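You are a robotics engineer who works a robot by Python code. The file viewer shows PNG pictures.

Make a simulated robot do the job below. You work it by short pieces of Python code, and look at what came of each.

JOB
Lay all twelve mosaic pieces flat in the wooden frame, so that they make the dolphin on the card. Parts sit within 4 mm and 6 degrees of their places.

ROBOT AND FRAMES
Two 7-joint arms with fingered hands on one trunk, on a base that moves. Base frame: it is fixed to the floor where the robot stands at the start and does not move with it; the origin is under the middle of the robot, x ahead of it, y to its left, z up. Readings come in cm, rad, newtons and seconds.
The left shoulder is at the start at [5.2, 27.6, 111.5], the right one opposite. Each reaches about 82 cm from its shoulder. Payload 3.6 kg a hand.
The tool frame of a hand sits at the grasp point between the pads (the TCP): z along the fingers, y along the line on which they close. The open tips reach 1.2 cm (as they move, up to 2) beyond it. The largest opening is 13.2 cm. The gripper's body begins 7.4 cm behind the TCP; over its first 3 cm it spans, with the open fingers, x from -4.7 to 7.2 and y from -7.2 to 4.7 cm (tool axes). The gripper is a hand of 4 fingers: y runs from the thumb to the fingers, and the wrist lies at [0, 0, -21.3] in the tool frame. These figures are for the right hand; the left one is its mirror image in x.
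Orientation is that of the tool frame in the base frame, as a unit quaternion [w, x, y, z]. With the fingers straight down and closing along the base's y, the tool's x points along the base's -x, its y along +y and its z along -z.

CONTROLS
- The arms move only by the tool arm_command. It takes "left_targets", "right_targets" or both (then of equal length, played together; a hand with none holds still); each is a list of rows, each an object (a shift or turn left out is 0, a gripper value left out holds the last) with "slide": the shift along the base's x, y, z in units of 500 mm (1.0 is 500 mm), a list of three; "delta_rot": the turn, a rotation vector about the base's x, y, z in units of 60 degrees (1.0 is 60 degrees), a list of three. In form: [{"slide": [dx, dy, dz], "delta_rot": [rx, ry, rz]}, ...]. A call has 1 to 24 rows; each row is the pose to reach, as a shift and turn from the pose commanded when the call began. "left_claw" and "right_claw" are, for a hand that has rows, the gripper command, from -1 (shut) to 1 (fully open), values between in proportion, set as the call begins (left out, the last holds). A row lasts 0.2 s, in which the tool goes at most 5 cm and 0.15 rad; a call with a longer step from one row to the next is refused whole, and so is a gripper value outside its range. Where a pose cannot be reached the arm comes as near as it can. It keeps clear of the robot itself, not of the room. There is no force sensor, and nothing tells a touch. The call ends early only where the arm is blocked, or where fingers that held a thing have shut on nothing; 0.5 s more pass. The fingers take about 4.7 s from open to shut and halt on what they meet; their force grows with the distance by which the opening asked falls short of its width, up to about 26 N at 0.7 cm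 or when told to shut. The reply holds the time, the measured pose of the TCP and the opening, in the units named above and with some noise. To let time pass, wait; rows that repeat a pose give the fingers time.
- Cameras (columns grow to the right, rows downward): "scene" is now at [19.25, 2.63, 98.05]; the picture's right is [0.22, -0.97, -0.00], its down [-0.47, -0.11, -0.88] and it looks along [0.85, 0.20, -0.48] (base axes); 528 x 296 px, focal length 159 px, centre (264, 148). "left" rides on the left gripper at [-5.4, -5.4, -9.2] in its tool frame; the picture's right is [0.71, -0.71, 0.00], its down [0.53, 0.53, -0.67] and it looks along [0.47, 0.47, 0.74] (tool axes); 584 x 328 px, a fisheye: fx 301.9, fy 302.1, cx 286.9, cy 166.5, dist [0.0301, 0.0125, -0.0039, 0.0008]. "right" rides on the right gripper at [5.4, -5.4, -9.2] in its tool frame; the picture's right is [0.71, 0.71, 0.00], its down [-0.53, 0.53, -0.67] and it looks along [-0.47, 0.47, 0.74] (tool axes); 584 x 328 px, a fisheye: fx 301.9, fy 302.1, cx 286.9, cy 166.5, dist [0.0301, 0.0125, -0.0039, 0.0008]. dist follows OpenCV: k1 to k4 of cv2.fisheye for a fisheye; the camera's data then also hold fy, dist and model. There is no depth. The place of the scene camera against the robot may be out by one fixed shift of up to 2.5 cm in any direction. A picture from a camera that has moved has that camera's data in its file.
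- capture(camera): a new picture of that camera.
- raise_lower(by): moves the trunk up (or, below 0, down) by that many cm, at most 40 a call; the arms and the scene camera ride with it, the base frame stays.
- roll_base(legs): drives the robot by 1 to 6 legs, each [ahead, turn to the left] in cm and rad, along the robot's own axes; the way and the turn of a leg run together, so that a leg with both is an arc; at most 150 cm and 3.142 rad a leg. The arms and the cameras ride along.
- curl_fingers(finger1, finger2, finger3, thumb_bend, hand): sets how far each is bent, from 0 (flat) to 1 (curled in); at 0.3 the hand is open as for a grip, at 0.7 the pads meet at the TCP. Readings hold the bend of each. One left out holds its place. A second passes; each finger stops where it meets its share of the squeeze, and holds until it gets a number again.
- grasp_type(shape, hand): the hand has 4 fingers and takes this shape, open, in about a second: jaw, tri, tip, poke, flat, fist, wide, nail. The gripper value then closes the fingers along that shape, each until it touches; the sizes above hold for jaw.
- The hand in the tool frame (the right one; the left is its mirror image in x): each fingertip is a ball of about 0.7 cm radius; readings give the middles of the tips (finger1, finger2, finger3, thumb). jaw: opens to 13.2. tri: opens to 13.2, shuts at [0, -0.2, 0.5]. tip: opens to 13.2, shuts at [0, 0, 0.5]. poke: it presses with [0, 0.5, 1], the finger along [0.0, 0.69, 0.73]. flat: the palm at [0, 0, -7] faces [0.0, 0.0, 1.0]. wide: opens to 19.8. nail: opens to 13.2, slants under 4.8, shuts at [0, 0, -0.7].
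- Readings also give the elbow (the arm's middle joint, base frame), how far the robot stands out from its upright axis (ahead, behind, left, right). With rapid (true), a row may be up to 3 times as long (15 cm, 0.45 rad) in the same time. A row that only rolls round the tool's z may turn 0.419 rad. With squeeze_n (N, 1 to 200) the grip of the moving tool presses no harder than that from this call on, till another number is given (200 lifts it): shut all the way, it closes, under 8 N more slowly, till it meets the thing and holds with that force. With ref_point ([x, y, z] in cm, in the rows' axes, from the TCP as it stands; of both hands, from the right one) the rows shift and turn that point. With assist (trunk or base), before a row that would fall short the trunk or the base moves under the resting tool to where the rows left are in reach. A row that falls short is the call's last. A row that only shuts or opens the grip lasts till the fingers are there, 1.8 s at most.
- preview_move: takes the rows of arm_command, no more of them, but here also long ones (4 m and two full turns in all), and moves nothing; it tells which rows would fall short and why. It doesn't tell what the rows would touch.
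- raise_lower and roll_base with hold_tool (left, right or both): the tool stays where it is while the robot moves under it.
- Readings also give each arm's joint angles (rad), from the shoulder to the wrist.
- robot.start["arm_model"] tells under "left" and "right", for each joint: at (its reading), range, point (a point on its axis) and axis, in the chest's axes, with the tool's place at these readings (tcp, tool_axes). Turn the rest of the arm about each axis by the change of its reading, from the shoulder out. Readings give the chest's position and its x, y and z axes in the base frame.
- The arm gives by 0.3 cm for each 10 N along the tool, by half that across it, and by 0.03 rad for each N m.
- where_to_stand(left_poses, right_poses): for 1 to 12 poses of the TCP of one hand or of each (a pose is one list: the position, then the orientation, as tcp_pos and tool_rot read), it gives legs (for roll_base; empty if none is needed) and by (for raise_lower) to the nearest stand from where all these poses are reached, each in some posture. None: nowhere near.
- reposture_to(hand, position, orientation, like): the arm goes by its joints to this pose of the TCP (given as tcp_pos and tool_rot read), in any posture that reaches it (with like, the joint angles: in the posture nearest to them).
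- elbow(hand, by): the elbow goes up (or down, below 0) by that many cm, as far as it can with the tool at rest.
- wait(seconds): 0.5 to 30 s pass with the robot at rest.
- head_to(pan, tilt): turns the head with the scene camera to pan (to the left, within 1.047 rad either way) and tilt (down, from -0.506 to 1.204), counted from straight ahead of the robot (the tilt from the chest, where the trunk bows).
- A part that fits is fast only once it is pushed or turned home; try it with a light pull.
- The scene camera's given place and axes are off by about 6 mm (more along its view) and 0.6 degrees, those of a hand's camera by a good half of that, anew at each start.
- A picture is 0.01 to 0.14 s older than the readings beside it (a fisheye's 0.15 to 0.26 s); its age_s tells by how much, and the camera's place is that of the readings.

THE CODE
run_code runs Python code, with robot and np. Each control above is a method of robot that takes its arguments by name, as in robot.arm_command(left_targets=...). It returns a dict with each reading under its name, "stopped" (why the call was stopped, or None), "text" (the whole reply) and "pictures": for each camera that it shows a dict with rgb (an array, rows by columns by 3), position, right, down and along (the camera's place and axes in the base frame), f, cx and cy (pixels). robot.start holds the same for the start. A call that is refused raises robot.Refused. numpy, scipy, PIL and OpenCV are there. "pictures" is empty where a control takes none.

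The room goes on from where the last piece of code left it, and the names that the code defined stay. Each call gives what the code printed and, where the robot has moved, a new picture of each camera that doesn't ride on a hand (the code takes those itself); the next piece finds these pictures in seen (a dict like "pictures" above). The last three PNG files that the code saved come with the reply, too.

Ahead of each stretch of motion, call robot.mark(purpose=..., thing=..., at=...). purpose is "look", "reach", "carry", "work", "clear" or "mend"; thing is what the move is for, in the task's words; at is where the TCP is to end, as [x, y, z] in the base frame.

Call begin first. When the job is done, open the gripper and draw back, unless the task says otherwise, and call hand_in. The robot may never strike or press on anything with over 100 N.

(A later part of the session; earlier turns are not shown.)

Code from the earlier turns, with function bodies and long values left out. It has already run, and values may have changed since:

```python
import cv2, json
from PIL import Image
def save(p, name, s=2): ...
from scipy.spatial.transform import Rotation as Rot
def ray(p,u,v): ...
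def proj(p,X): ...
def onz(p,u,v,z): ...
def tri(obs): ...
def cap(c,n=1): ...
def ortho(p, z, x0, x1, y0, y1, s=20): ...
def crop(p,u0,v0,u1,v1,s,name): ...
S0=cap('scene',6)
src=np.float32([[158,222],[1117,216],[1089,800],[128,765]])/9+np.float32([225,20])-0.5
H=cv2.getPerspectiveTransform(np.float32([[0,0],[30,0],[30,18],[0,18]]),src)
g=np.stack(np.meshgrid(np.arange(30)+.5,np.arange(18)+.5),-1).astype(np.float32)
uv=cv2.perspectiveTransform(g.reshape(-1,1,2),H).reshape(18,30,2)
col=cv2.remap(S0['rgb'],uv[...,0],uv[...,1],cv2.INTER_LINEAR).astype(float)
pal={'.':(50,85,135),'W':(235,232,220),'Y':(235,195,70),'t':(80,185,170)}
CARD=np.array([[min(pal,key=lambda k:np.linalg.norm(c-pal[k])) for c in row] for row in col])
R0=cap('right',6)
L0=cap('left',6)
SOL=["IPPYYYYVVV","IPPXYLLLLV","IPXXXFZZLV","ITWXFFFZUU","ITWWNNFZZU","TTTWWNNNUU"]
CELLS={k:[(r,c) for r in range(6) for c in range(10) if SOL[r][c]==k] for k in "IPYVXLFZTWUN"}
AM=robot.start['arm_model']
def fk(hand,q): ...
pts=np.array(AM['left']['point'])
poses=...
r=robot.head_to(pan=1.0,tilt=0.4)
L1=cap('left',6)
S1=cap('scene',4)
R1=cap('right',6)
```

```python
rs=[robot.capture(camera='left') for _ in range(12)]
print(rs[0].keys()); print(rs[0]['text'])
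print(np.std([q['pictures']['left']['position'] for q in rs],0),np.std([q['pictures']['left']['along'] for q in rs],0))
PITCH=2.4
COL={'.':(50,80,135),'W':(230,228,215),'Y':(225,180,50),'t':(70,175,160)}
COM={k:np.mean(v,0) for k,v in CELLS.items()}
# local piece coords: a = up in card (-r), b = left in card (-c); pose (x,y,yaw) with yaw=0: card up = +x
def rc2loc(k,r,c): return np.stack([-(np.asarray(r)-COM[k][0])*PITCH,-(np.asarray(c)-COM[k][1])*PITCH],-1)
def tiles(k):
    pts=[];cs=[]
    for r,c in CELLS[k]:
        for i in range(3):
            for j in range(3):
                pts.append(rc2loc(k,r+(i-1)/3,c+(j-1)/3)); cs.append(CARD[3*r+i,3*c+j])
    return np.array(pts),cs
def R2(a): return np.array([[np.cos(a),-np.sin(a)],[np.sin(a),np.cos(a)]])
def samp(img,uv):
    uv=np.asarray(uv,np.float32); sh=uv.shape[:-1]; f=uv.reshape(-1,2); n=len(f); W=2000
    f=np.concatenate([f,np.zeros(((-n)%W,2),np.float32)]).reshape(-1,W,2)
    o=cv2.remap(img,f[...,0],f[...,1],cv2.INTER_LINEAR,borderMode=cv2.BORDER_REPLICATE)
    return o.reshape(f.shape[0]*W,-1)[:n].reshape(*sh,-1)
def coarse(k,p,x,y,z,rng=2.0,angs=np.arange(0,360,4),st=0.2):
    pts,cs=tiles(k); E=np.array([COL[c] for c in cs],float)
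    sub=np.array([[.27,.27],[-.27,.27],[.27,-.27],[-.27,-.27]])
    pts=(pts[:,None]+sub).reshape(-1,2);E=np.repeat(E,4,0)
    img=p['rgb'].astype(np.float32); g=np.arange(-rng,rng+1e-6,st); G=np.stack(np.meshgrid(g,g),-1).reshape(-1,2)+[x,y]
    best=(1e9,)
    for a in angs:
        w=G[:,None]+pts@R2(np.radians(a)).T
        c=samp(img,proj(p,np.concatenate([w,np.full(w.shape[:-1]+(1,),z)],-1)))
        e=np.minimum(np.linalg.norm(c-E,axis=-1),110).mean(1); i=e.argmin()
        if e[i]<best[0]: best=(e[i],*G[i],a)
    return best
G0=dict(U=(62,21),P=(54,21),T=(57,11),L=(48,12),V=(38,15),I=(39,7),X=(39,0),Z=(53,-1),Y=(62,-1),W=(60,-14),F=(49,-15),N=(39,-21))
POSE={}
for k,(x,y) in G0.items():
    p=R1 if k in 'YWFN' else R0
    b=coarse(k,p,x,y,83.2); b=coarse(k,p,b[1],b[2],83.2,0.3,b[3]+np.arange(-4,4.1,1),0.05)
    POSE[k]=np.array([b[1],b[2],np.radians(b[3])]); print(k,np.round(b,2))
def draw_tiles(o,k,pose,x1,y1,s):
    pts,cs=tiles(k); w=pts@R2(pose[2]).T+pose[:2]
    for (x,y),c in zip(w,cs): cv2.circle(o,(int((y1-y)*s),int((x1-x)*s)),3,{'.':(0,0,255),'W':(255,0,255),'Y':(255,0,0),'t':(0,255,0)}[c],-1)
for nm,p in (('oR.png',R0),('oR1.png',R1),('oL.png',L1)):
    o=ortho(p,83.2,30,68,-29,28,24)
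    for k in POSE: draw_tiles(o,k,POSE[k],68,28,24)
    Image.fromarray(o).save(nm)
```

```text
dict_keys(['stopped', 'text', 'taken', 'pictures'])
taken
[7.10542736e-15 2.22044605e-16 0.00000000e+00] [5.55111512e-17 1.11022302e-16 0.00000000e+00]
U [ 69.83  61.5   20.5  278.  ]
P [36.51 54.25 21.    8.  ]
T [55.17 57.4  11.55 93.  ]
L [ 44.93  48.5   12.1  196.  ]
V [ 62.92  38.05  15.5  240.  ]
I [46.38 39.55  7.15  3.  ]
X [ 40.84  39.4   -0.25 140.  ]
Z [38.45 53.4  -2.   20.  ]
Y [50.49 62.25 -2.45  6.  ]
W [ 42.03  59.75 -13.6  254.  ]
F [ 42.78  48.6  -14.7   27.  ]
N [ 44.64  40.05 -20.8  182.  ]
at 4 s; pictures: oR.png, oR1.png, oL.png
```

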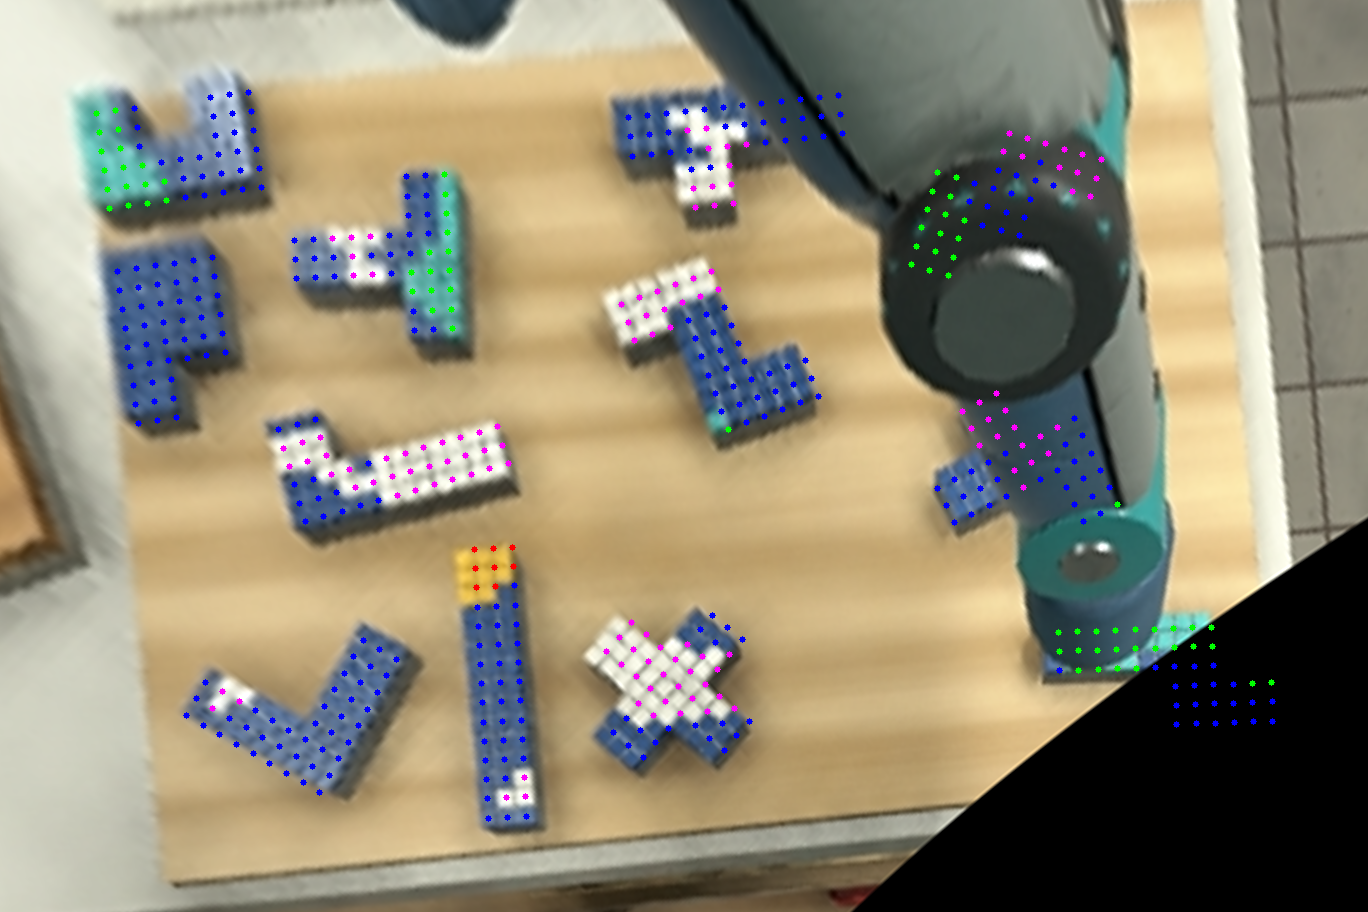

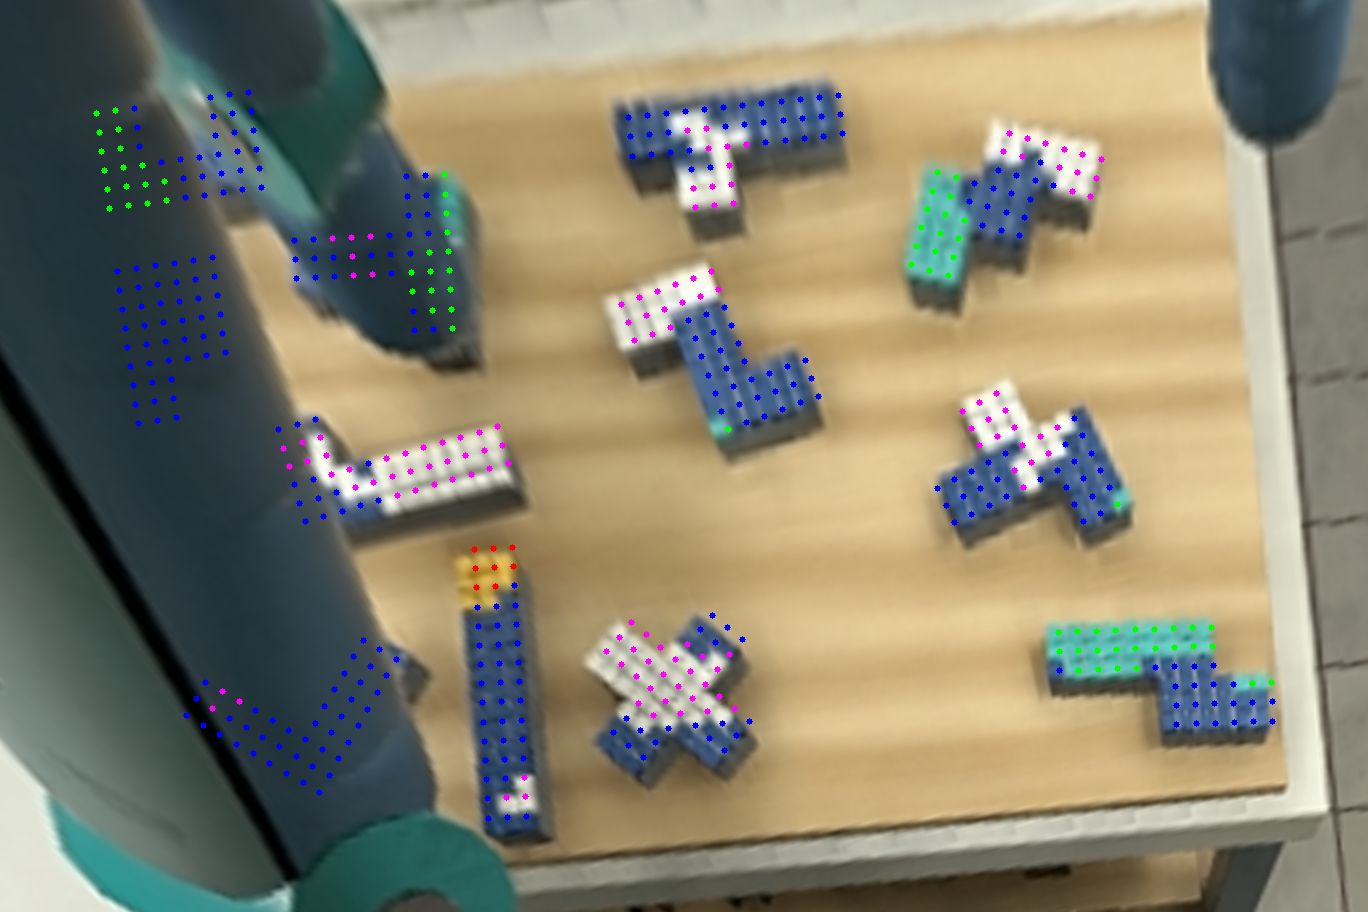

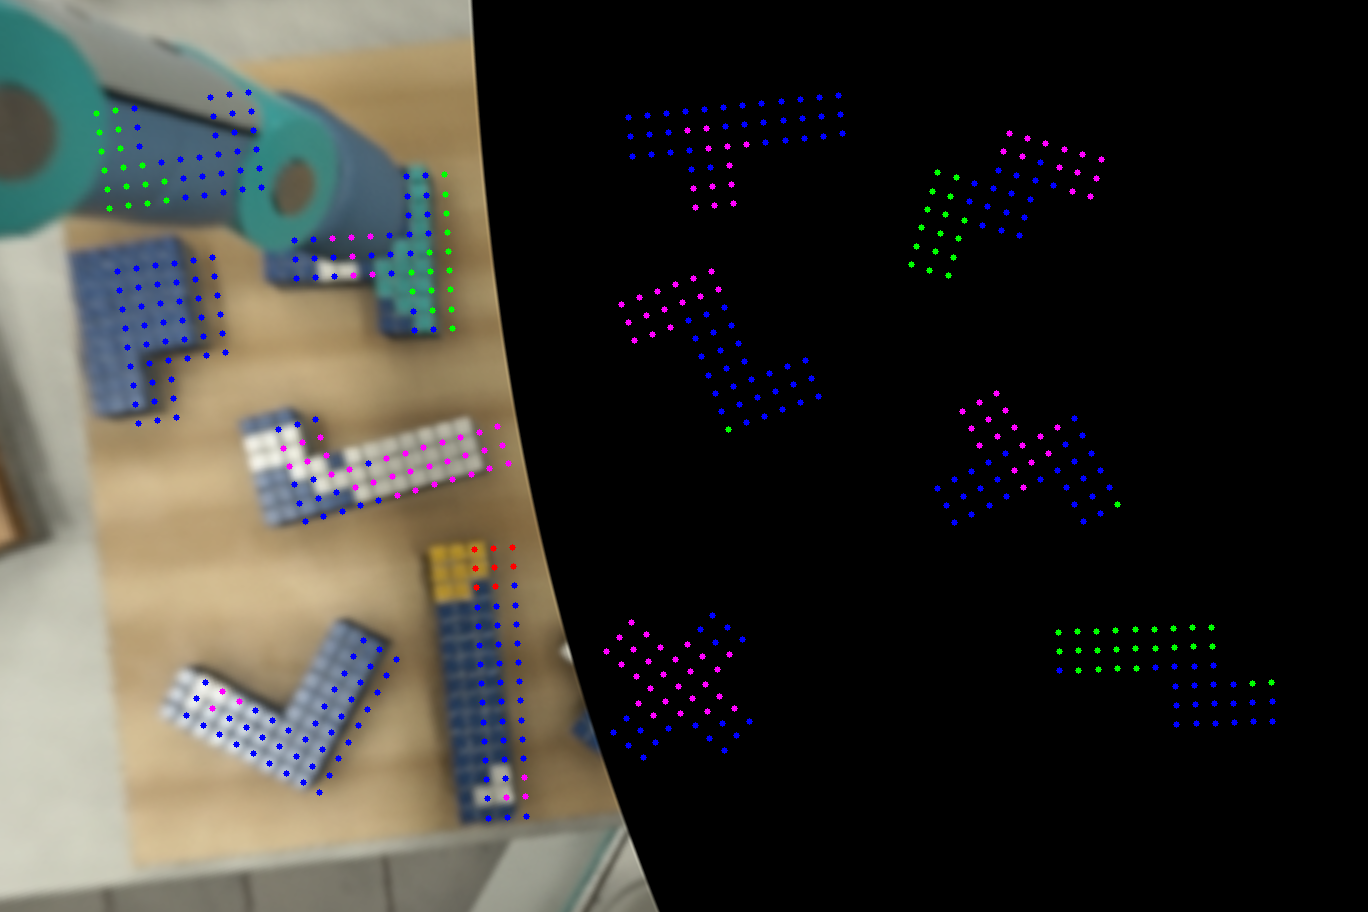

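```python
RD=np.diag([-1.,1,-1])
def Rz(a): return Rot.from_rotvec([0,0,a]).as_matrix()
def q2R(q): return Rot.from_quat([q[1],q[2],q[3],q[0]]).as_matrix()
def R2q(M): q=Rot.from_matrix(M).as_quat(); return [q[3],q[0],q[1],q[2]]
def yaw_of(M): A=M@RD; return np.arctan2(A[1,0],A[0,0])
def camM(p): return np.stack([p['right'],p['down'],p['along']],1)
for p,rr in ((L0,robot.start),(L1,r)):
    T=q2R(rr['left_tool_rot']); print(T.T@(p['position']-rr['left_tcp_pos']),'\n',np.round(T.T@camM(p),4))
CMD=np.array([*r['left_tcp_pos'],yaw_of(q2R(r['left_tool_rot']))]); LAST=r; LOG=[]
def claw(w): return float(np.clip(2*w/13.2-1,-1,1))
def path_rows(wps,vmax=4.0,wmax=0.14,nmin=1,blend=3.0):
    # smooth path through waypoints (x,y,z,yaw); corners are rounded
    W=[CMD.copy()]+[np.array(w,float) for w in wps]; pts=[W[0]]
    for i in range(1,len(W)-1):
        a,b,c=W[i-1],W[i],W[i+1]
        la=np.linalg.norm((b-a)[:3]); lc=np.linalg.norm((c-b)[:3])
        p0=b+(a-b)*min(0.5,blend/max(la,1e-6)); p2=b+(c-b)*min(0.5,blend/max(lc,1e-6))
        for t in np.linspace(0,1,12): pts.append((1-t)**2*p0+2*t*(1-t)*b+t*t*p2)
    pts.append(W[-1]); pts=np.array(pts); d=np.diff(pts,axis=0)
    cost=np.maximum(np.linalg.norm(d[:,:3],axis=1)/vmax,np.abs(d[:,3])/wmax)+1e-9; s=np.concatenate([[0],np.cumsum(cost)])
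    n=nmin
    while True:
        i=np.arange(n); v=np.minimum(1,np.minimum(i+1,n-i)/2.5)
        if v.sum()>=s[-1]: break
        n+=1
    ss=np.cumsum(v)/v.sum()*s[-1]
    return np.stack([np.interp(ss,s,pts[:,j]) for j in range(4)],1)
def go(wps,w=None,right=None,quiet=False,squeeze=None,**kw):
    global CMD,LAST
    rows=path_rows(wps,**kw)
    for i0 in range(0,len(rows),24):
        ch=rows[i0:i0+24]
        a=dict(left_targets=[{'slide':[float(x) for x in (q[:3]-CMD[:3])/50],'delta_rot':[0,0,float((q[3]-CMD[3])/np.radians(60))]} for q in ch])
        if w is not None and i0==0: a['left_claw']=claw(w)
        if squeeze is not None and i0==0: a['squeeze_n']=squeeze
        if right is not None and i0==0:
            a['right_targets']=[{'slide':[float(x) for x in np.array(right)/50*(1-np.cos(np.pi*(j+1)/len(ch)))/2]} for j in range(len(ch))]
        LAST=robot.arm_command(**a); CMD=ch[-1].copy()
        LOG.append((CMD.copy(),{k:v for k,v in LAST.items() if k!='pictures'}))
        if LAST['stopped']: print('STOPPED',LAST['text']); raise RuntimeError('stopped')
    if not quiet: status(len(rows))
    return LAST
def status(n=0):
    T=q2R(LAST['left_tool_rot']); y=yaw_of(T); dy=(y-CMD[3]+np.pi)%(2*np.pi)-np.pi
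    print('t',LAST['t'],'rows',n,'cmd',np.round(CMD[:3],2),round(np.degrees(CMD[3]),1),'err',np.round(LAST['left_tcp_pos']-CMD[:3],2),round(np.degrees(dy),2),'tilt',np.round(np.degrees(T[:2,2]),2),'w',LAST['left_width'],'tips',LAST['left_fingertips'][1],LAST['left_fingertips'][3],'q',LAST['left_joint angles'],'elb',LAST['left_elbow'])
VIEWS=[]
def view(name='left.png',n=5):
    p=cap('left',n); p['cmd']=CMD.copy(); p['rd']={k:v for k,v in LAST.items() if k!='pictures'}; VIEWS.append(p)
    if name: save(p,name)
    return p
L1['cmd']=CMD.copy(); L1['rd']={k:v for k,v in r.items() if k!='pictures'}; VIEWS.append(L1)
robot.mark(purpose='reach',thing='straight mosaic piece with the sun',at=[39.7,8.0,83.8])
LAST=robot.grasp_type(shape='tip',hand='left'); print(LAST['left_fingertips'],LAST['left_bend'])
L1b=view('a.png')
r=go([[39.7,8.0,95,np.radians(3)]],w=7.0,right=[-10,-12,0],nmin=10)
print(r['text'],r['pictures'].keys())
L2=view()
```

```text
[-5.66096869 -5.47868903 -9.44      ] 
 [[ 7.045e-01  5.279e-01  4.744e-01]
 [-7.097e-01  5.242e-01  4.705e-01]
 [-3.000e-04 -6.682e-01  7.440e-01]]
[-5.48148279 -5.59456615 -9.24369385] 
 [[ 0.7075  0.5253  0.473 ]
 [-0.7068  0.5278  0.471 ]
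 [-0.0023 -0.6676  0.7446]]
[[-9.32, 0.0, -0.7], [0.06, 7.32, 0.48], [9.3, -0.03, -0.69], [-0.07, -7.25, 0.48]] [0.09, 0.3, 0.09, 0.22]
t 8.0 rows 10 cmd [39.7  8.  95. ] 3.0 err [ 0.16 -0.18 -0.07] -0.14 tilt [-0.11 -0.12] w 6.96 tips [-0.05, 4.22, 0.52] [-0.02, -4.08, 0.43] q [1.374, 1.333, -1.037, 2.45, -1.354, 1.571, 0.445] elb [48.26, 35.7, 115.6]
t: 8.0
left_tcp_pos: [39.86, 7.82, 94.93]
left_tool_rot: [-0.001, -0.025, 1.0, -0.001]
left_width: 6.96
left_shape: tip
left_bend: [0.06, 0.49, 0.07, 0.49]
left_fingertips: [[-9.46, 0.0, -0.84], [-0.05, 4.22, 0.52], [9.45, 0.06, -0.71], [-0.02, -4.08, 0.43]]
left_joint angles: [1.374, 1.333, -1.037, 2.45, -1.354, 1.571, 0.445]
left_elbow: [48.26, 35.7, 115.6]
right_tcp_pos: [13.24, -28.44, 110.12]
right_tool_rot: [-0.001, 0.265, 0.964, 0.001]
right_width: 13.2
right_shape: jaw
right_bend: [0.3, 0.3, 0.3, 0.3]
right_fingertips: [[7.17, -0.01, 0.4], [-0.07, 7.27, 0.48], [-7.18, 0.01, 0.45], [0.03, -7.26, 0.52]]
right_joint angles: [1.744, 1.19, -0.801, 2.309, 2.264, -1.808, 0.089]
right_elbow: [-0.48, -52.38, 123.04]
left joints allow a turn about the tool's z of: [3.491, -2.618]
right joints allow a turn about the tool's z of: [3.142, -3.142]
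trunk travel left (down, up): [-37.3, 30.3]
robot x, y, heading: [1.13, 2.04, -0.532]
stands out: [40.8, 25.8, 59.1, 54.8]
chest position: [2.08, 1.55, 109.47]
chest axes: [[0.8591, -0.5093, -0.0512], [0.51, 0.8602, 0.0], [0.0441, -0.0261, 0.9987]]
head pan, tilt: [1.0, 0.398] dict_keys([])
at 8 s; pictures: scene, a.png, left.png
```

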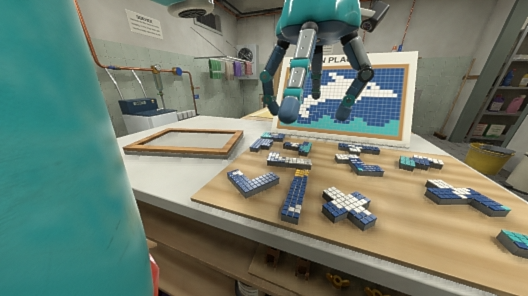

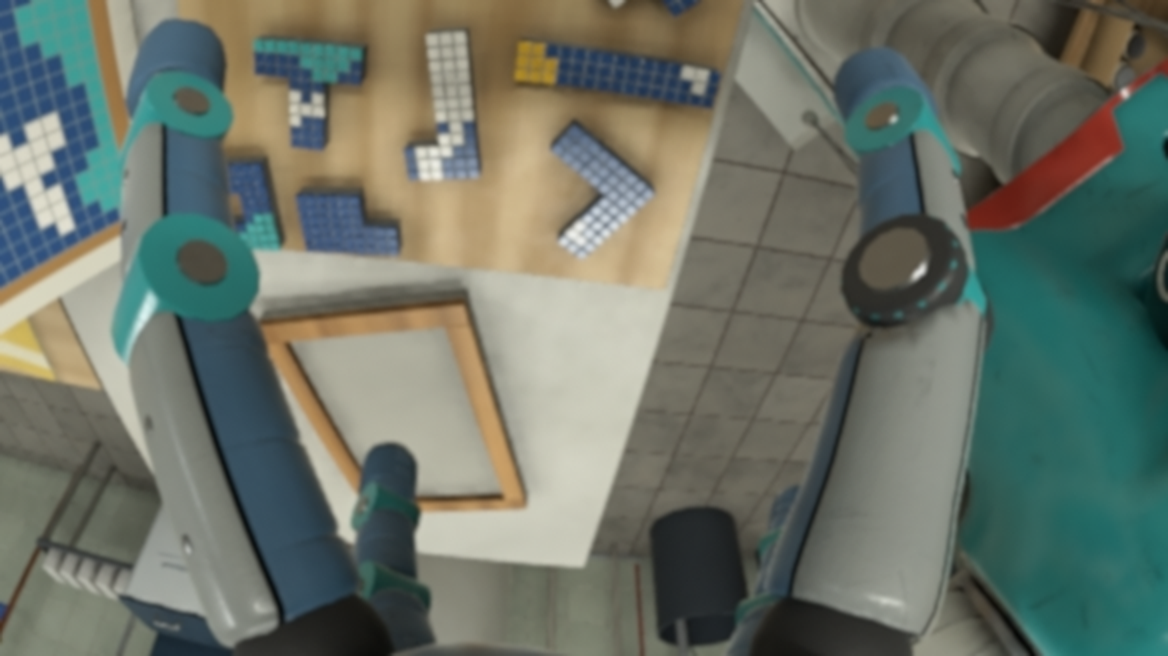

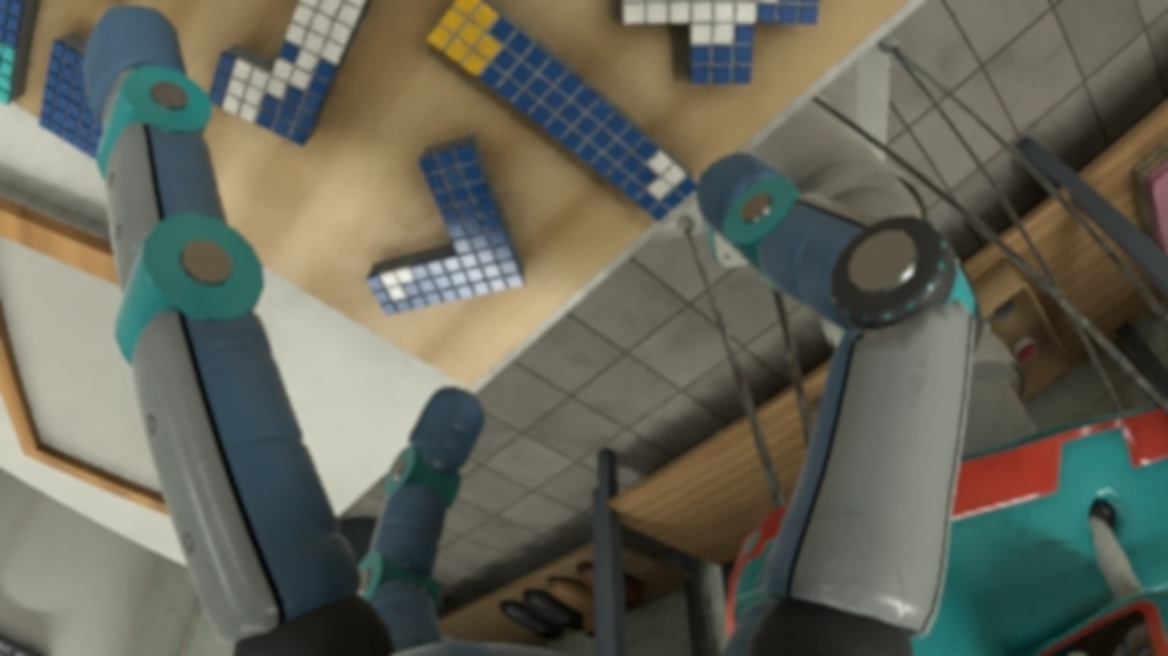

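```python
from scipy.special import ndtr
from scipy.optimize import least_squares
def crossings(k):
    ts={(3*r+i,3*c+j) for r,c in CELLS[k] for i in range(3) for j in range(3)}
    out=[((i+1)/3-.5,(j+1)/3-.5) for i,j in sorted(ts) if (i+1,j) in ts and (i,j+1) in ts and (i+1,j+1) in ts]
    out=np.array(out); return rc2loc(k,out[:,0],out[:,1])
def T3(x,y,yaw,z):
    T=np.eye(4);T[:3,:3]=Rz(yaw);T[:3,3]=[x,y,z];return T
def ap(T,l):
    l=np.asarray(l,float)
    if l.shape[-1]==2: l=np.concatenate([l,np.zeros(l.shape[:-1]+(1,))],-1)
    return l@T[:3,:3].T+T[:3,3]
GW=0.08; SIG=1.25
def meas_cross(p,k,T,sig=None,gw=None,mask=None,half=0.5,n=21,full=False):
    sig=sig or SIG; gw=gw or GW
    img=p['rgb'].astype(np.float32); C=crossings(k); g=np.linspace(-half,half,n); A,B=np.meshgrid(g,g,indexing='ij'); A=A.ravel();B=B.ravel()
    out=[]
    for c in C:
        uv=proj(p,ap(T,c+np.stack([A,B],-1)))
        ok=(uv[:,0]>1)&(uv[:,1]>1)&(uv[:,0]<img.shape[1]-2)&(uv[:,1]<img.shape[0]-2)
        if mask is not None: ok&=samp(mask,uv)[:,0]<1
        if ok.mean()<0.85: continue
        I=samp(img,uv)[ok].astype(float); a=A[ok];b=B[ok]
        u0=proj(p,ap(T,c)); J=np.stack([proj(p,ap(T,c+[.01,0]))-u0,proj(p,ap(T,c+[0,.01]))-u0],1)/.01
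        sa,sb=sig*np.linalg.norm(np.linalg.inv(J),axis=1)
        def res(d,ret=False):
            a1=ndtr((a-d[0]-gw/2)/sa);a0=ndtr(-(a-d[0]+gw/2)/sa);b1=ndtr((b-d[1]-gw/2)/sb);b0=ndtr(-(b-d[1]+gw/2)/sb)
            ga=1-a0-a1; gb=1-b0-b1
            M=np.stack([a0*b0,a0*b1,a1*b0,a1*b1,ga*(1-gb/2),gb*(1-ga/2)],1)
            co=np.linalg.solve(M.T@M+1e-6*np.eye(6),M.T@I)
            if ret: return co
            return (M@co-I).ravel()
        d=np.zeros(2)
        for ax in (0,1):
            cand=np.arange(-.24,.25,.06); es=[]
            for x in cand: dd=d.copy();dd[ax]=x; es.append((res(dd)**2).sum())
            d[ax]=cand[np.argmin(es)]
        for it in range(5):
            r0=res(d); Jd=np.stack([(res(d+[1e-3,0])-r0),(res(d+[0,1e-3])-r0)],1)/1e-3
            Hh=Jd.T@Jd+1e-3*np.eye(2); d=d-np.clip(np.linalg.solve(Hh,Jd.T@r0),-.05,.05)
        rms=np.sqrt((r0**2).mean()); sd=np.sqrt(np.diag(np.linalg.inv(Hh))*len(r0)/30)*max(rms,1.5)
        if np.abs(d).max()<0.3 and sd.max()<0.03: out.append((*c,*proj(p,ap(T,c+d)),*d,rms,sd.max()))
    return np.array(out).reshape(-1,8)
def coarse2(k,p,pose,z,rng=1.5,drng=6,st=0.1,mask=None):
    pts,cs=tiles(k); sub=np.array([[.25,.25],[-.25,.25],[.25,-.25],[-.25,-.25]])
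    pts=(pts[:,None]+sub).reshape(-1,2); ci=np.repeat(['.WYt'.index(c) for c in cs],4)
    f=p['rgb'].astype(np.float32); Rr,Gg,Bb=f[...,0],f[...,1],f[...,2]; s=f.sum(-1)/3+1
    sg=lambda x:1/(1+np.exp(-np.clip(x,-30,30)))
    L_=np.stack([sg(((Bb-Rr)/s-.25)/.1)*sg(((Bb-Gg)/s-.03)/.03), sg((.2-np.abs(Rr-Bb)/s)/.04)*sg((s-125)/15), sg(((Rr-Bb)/s-.85)/.08), sg(((Gg-Rr)/s-.3)/.1)*sg(((Gg-Bb)/s+.03)/.03)],-1).astype(np.float32)
    L_[:2]=L_[-2:]=.6; L_[:,:2]=L_[:,-2:]=.6
    if mask is not None: L_[mask>0]=.6
    g=np.arange(-rng,rng+1e-6,st); G=np.stack(np.meshgrid(g,g),-1).reshape(-1,2)+pose[:2]; best=(-1,)
    for a in pose[2]+np.radians(np.arange(-drng,drng+.1,1)):
        w=G[:,None]+pts@R2(a).T
        c=samp(L_,proj(p,np.concatenate([w,np.full(w.shape[:-1]+(1,),z)],-1)))
        e=c[:,np.arange(len(ci)),ci].mean(1); i=e.argmax()
        if e[i]>best[0]: best=(e[i],*G[i],a)
    return np.array(best[1:]),best[0]
def fit3(p,k,pose,z,mask=None,it=3,sig=None):
    m=np.zeros((0,8));e=9
    for _ in range(it):
        m=meas_cross(p,k,T3(*pose,z),mask=mask,sig=sig)
        if len(m)<4: return pose,m,9
        s=least_squares(lambda x:(proj(p,ap(T3(*x,z),m[:,:2]))-m[:,2:4]).ravel(),pose,loss='soft_l1',f_scale=.3); pose=s.x; e=np.sqrt(np.mean(s.fun**2))
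    return pose,m,e
def outline(k,inset=0.0):
    cs=set(CELLS[k]); E={}
    for r,c in cs:
        if (r-1,c) not in cs: E[(r,c)]=(r,c+1)
        if (r,c+1) not in cs: E[(r,c+1)]=(r+1,c+1)
        if (r+1,c) not in cs: E[(r+1,c+1)]=(r+1,c)
        if (r,c-1) not in cs: E[(r+1,c)]=(r,c)
    v=[min(E)]
    while E[v[-1]]!=v[0]: v.append(E[v[-1]])
    v=np.array(v,float); d1=v-np.roll(v,1,0); d2=np.roll(v,-1,0)-v; keep=np.abs(d1-d2).sum(1)>0
    nrm=lambda d:np.stack([d[:,1],-d[:,0]],1)
    v=(v+(nrm(d1)+nrm(d2))*inset/PITCH)[keep]-.5
    return rc2loc(k,v[:,0],v[:,1])
def overlay(p,items,name,s=2,box=None,mask=None,pts=()):
    o=cv2.resize(p['rgb'],None,fx=s,fy=s,interpolation=cv2.INTER_CUBIC)
    if mask is not None:
        cn,_=cv2.findContours(cv2.resize(mask,None,fx=s,fy=s),cv2.RETR_LIST,cv2.CHAIN_APPROX_SIMPLE); cv2.drawContours(o,cn,-1,(255,255,0),1)
    for V,colr in items:
        V=np.concatenate([np.linspace(V[i],V[(i+1)%len(V)],12) for i in range(len(V))])
        cv2.polylines(o,[np.int32(((proj(p,V)+.5)*s-.5)*16)],True,colr,1,cv2.LINE_AA,4)
    for u in pts: cv2.circle(o,tuple(int(x) for x in ((np.array(u)+.5)*s-.5)*16),24,(255,0,0),-1,cv2.LINE_AA,4)
    if box: o=o[box[1]*s:box[3]*s,box[0]*s:box[2]*s]
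    Image.fromarray(o).save(name)
import time
ZT=83.3
for nm,p,ks in (('a.png',L1b,'ILVTP'),('left.png',L2,'ILV')):
    it=[];pp=[];p['obs']={}
    for k in ks:
        t0=time.time(); c,sc=coarse2(k,p,POSE[k]+[0.3,1.0,0],ZT); ps,m,e=fit3(p,k,c,ZT); p['obs'][k]=m
        print(k,np.round(c,2),round(sc,2),np.round(ps,3),len(m),round(e,2),np.round(np.median(m[:,6:],0),3),round(time.time()-t0,1))
        it.append((ap(T3(*ps,ZT),outline(k)),(0,255,0))); pp+=list(m[:,2:4])
    overlay(p,it,nm,4,(80,0,400,180),pts=pp)
S2=cap('scene',4); crop(S2,240,0,400,130,7,'b.png')
```

```text
I [39.85  8.25  0.1 ] 0.69 [39.911  8.346  0.107] 14 0.9 [2.35  0.026] 0.4
L [48.6 13.5  3.4] 0.61 [48.599 13.463  3.403] 25 0.39 [2.424 0.014] 0.3
V [38.35 16.3   4.22] 0.29 [38.434 16.329  4.238] 23 0.34 [3.272 0.02 ] 0.3
T [57.5  12.55  1.62] 0.72 [57.514 12.59   1.612] 17 0.47 [2.058 0.016] 0.3
numpy/_core/fromnumeric.py:3860: RuntimeWarning: Mean of empty slice.
  return _methods._mean(a, axis=axis, dtype=dtype,
numpy/_core/_methods.py:136: RuntimeWarning: invalid value encountered in divide
  ret = um.true_divide(
P [54.55 22.4   0.16] 0.77 [54.55  22.4    0.157] 0 9 [nan nan] 0.2
I [39.75  8.05  0.1 ] 0.77 [39.576  8.067  0.1  ] 25 1.21 [2.271 0.01 ] 0.3
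L [48.5 12.7  3.4] 0.64 [48.425 13.046  3.399] 15 0.68 [3.462 0.008] 0.3
V [38.65 15.7   4.26] 0.44 [38.506 15.877  4.243] 20 1.0 [4.195 0.012] 0.3
at 8 s; pictures: a.png, left.png, b.png
```

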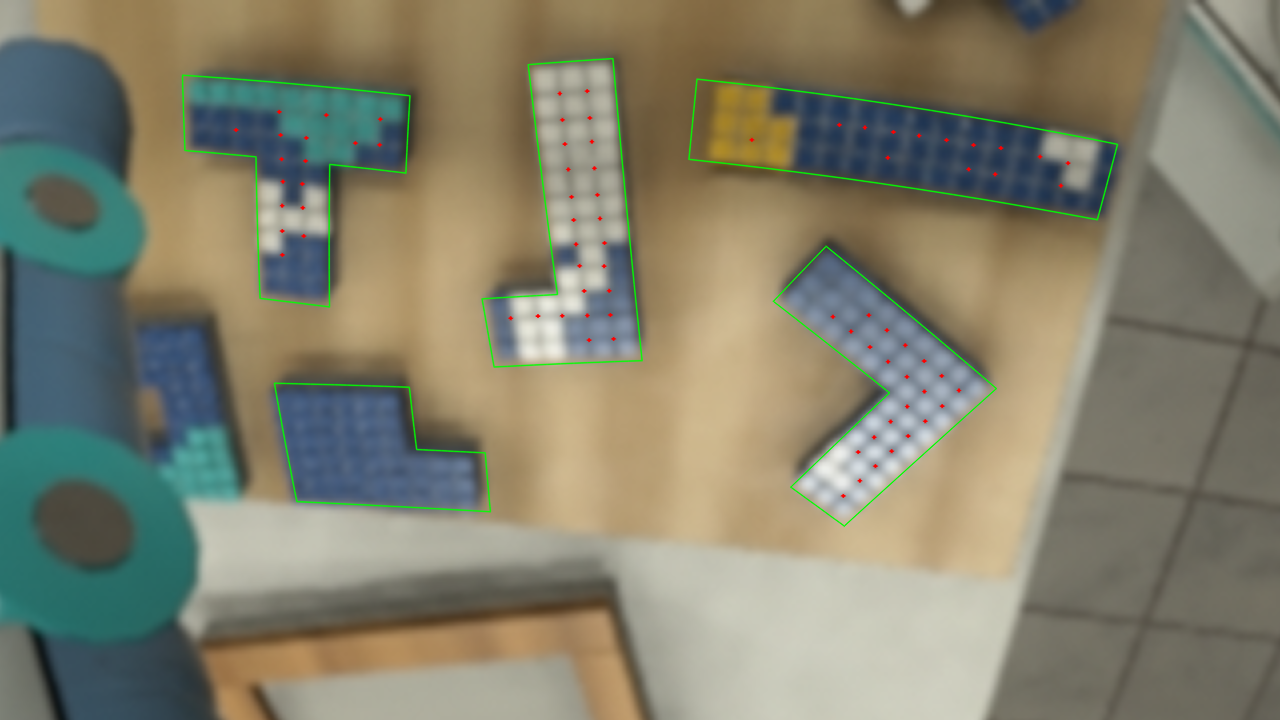

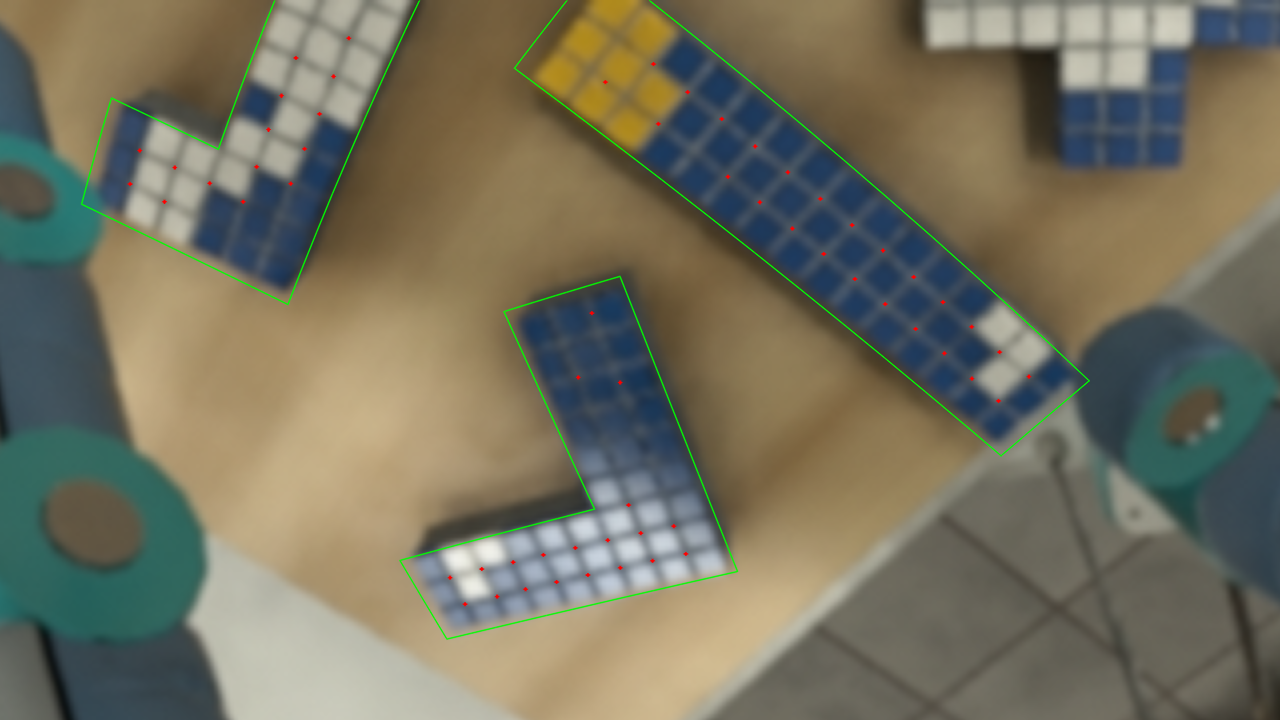

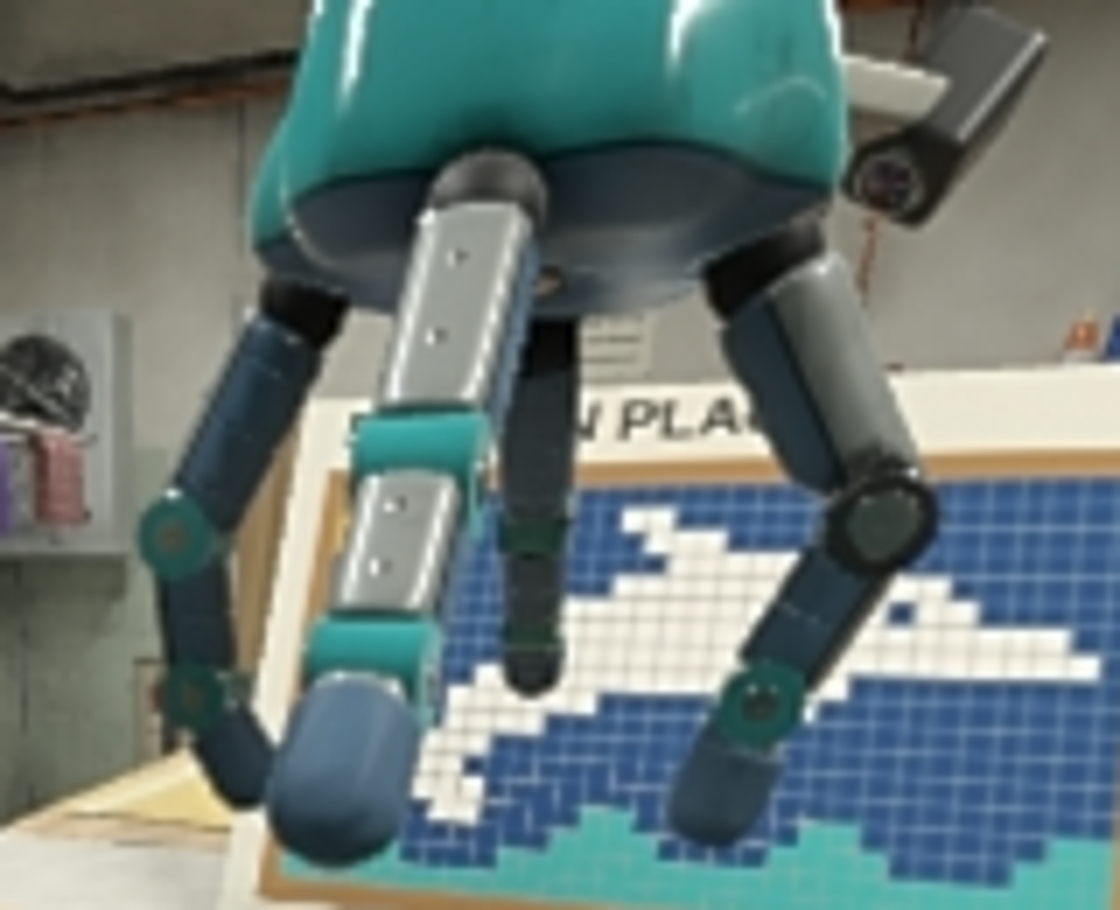

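```python
import warnings; warnings.filterwarnings('ignore')
def fit4(p,k,pose,z,mask=None,it=3,sig=None):
    x=np.array([*pose,z]); e=9
    for _ in range(it):
        m=meas_cross(p,k,T3(*x),mask=mask,sig=sig)
        if len(m)<5: return x,m,9
        s=least_squares(lambda x:(proj(p,ap(T3(*x),m[:,:2]))-m[:,2:4]).ravel(),x,loss='soft_l1',f_scale=.3); x=s.x; e=np.sqrt(np.mean(s.fun**2))
    return x,m,e
for PITCH in (2.4,2.3):
  for nm,p,ks,off,sg_ in (('L1',L1b,'ILVT',[.3,1,.02],None),('L2',L2,'ILVX',[.2,.8,.02],None),('R0',R0,'IXZLV',[0,0.2,.02],.6),('R1',R1,'IXN',[0,.2,0.02],.6)):
    for k in ks:
        c,sc=coarse2(k,p,POSE[k]+off,ZT,0.8); ps,m,e=fit4(p,k,c,ZT,sig=sg_)
        print(PITCH,nm,k,np.round(ps,3),len(m),round(e,2))
        if nm=='L2' and k=='I' and PITCH==2.3: print(np.round(m[:,[0,1,4,5]],3))
# fingertips
def ball_outline(p,c,rad=0.7):
    d=c-p['position']; D=np.linalg.norm(d); d=d/D; e1=np.cross(d,[0,0,1.]);e1/=np.linalg.norm(e1);e2=np.cross(d,e1)
    a=np.linspace(0,2*np.pi,24,endpoint=False)[:,None]
    return c-d*rad*rad/D+rad*np.sqrt(1-(rad/D)**2)*(np.cos(a)*e1+np.sin(a)*e2)
CP0=np.array([-5.45,-5.45,-9.22]); s2=np.sqrt(.5); ca=0.7443; sa=np.sqrt(1-ca*ca)
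CR0=np.array([[s2,-s2,0],[ca*s2,ca*s2,-sa],[sa*s2,sa*s2,ca]]).T
def mkcam(p,pos,M):
    q=dict(p); q['position']=np.array(pos); q['right'],q['down'],q['along']=M.T; return q
for nm,p in (('a.png',L1),('left.png',L2)):
    q=mkcam(p,CP0,CR0)
    overlay(q,[(ball_outline(q,np.array(t)),(0,255,0)) for t in p['rd']['left_fingertips']],nm,3,(30,0,500,300))
```

```text
2.4 L1 I [39.983  7.965  0.109 84.582] 14 0.65
2.4 L1 L [48.665 13.746  3.408 82.629] 28 0.3
2.4 L1 V [38.276 16.743  4.235 82.487] 24 0.13
2.4 L1 T [57.837 12.945  1.611 82.412] 17 0.37
2.4 L2 I [39.272  8.306  0.107 82.369] 28 0.13
2.4 L2 L [48.985 14.235  3.362 80.035] 12 1.19
2.4 L2 V [38.19  16.383  4.226 82.541] 25 0.69
2.4 L2 X [39.9    0.85   2.446 83.3  ] 1 9
2.4 R0 I [39.853  7.902  0.095 82.102] 14 0.23
2.4 R0 X [39.804  0.635  2.462 82.131] 24 0.15
2.4 R0 Z [53.4   -1.2    0.334 83.3  ] 3 9
2.4 R0 L [49.061 12.916  3.393 82.36 ] 20 0.14
2.4 R0 V [38.05  15.4    4.174 83.3  ] 0 9
2.4 R1 I [38.928  6.874  0.098 83.818] 7 0.49
2.4 R1 X [39.554  0.655  2.464 82.437] 20 0.15
2.4 R1 N [ 39.95  -20.7     3.196  83.3  ] 4 9
2.3 L1 I [39.996  8.169  0.11  83.893] 11 0.13
2.3 L1 L [48.499 13.12   3.407 84.052] 27 0.28
2.3 L1 V [38.543 15.982  4.235 83.948] 23 0.13
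2.3 L1 T [57.392 12.462  1.608 83.556] 18 0.36
2.3 L2 I [39.194  8.048  0.111 83.213] 17 1.57
[[ 4.983e+00  3.830e-01  1.390e-01 -1.000e-03]
 [ 4.983e+00 -3.830e-01 -2.870e-01 -2.700e-02]
 [ 4.217e+00  3.830e-01 -2.650e-01  1.700e-02]
 [ 2.683e+00 -3.830e-01  2.170e-01  5.000e-03]
 [ 1.917e+00  3.830e-01  1.730e-01  6.000e-03]
 [ 1.917e+00 -3.830e-01  1.800e-01 -0.000e+00]
 [ 1.150e+00  3.830e-01  1.680e-01  6.000e-03]
 [ 1.150e+00 -3.830e-01  1.730e-01 -4.000e-03]
 [ 3.830e-01  3.830e-01  1.190e-01  7.000e-03]
 [ 3.830e-01 -3.830e-01  1.270e-01  1.000e-03]
 [-3.830e-01  3.830e-01  4.800e-02  2.000e-03]
 [-3.830e-01 -3.830e-01  1.140e-01 -9.000e-03]
 [-1.150e+00  3.830e-01  5.600e-02  5.000e-03]
 [-1.150e+00 -3.830e-01 -3.000e-03 -5.000e-03]
 [-1.917e+00  3.830e-01  5.400e-02 -1.000e-03]
 [-1.917e+00 -3.830e-01  6.400e-02 -1.000e-03]
 [-2.683e+00  3.830e-01  5.000e-03 -5.000e-03]]
2.3 L2 L [48.571 12.958  3.4   82.904] 4 9
2.3 L2 V [38.835 15.681  4.215 83.326] 13 0.58
2.3 L2 X [39.499  1.103  2.454 83.105] 6 0.2
2.3 R0 I [39.16   7.146  0.095 83.646] 14 0.23
2.3 R0 X [39.115  0.181  2.462 83.676] 24 0.15
2.3 R0 Z [53.282 -1.615  0.351 83.671] 9 0.15
2.3 R0 L [47.989 11.952  3.393 83.889] 20 0.14
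2.3 R0 V [38.05  15.3    4.174 83.3  ] 4 9
2.3 R1 I [38.86   7.014  0.096 83.587] 8 0.15
2.3 R1 X [38.572 -0.141  2.464 83.961] 20 0.15
2.3 R1 N [ 39.882 -20.487   3.172  83.528] 8 0.13
at 8 s; pictures: a.png, left.png
```

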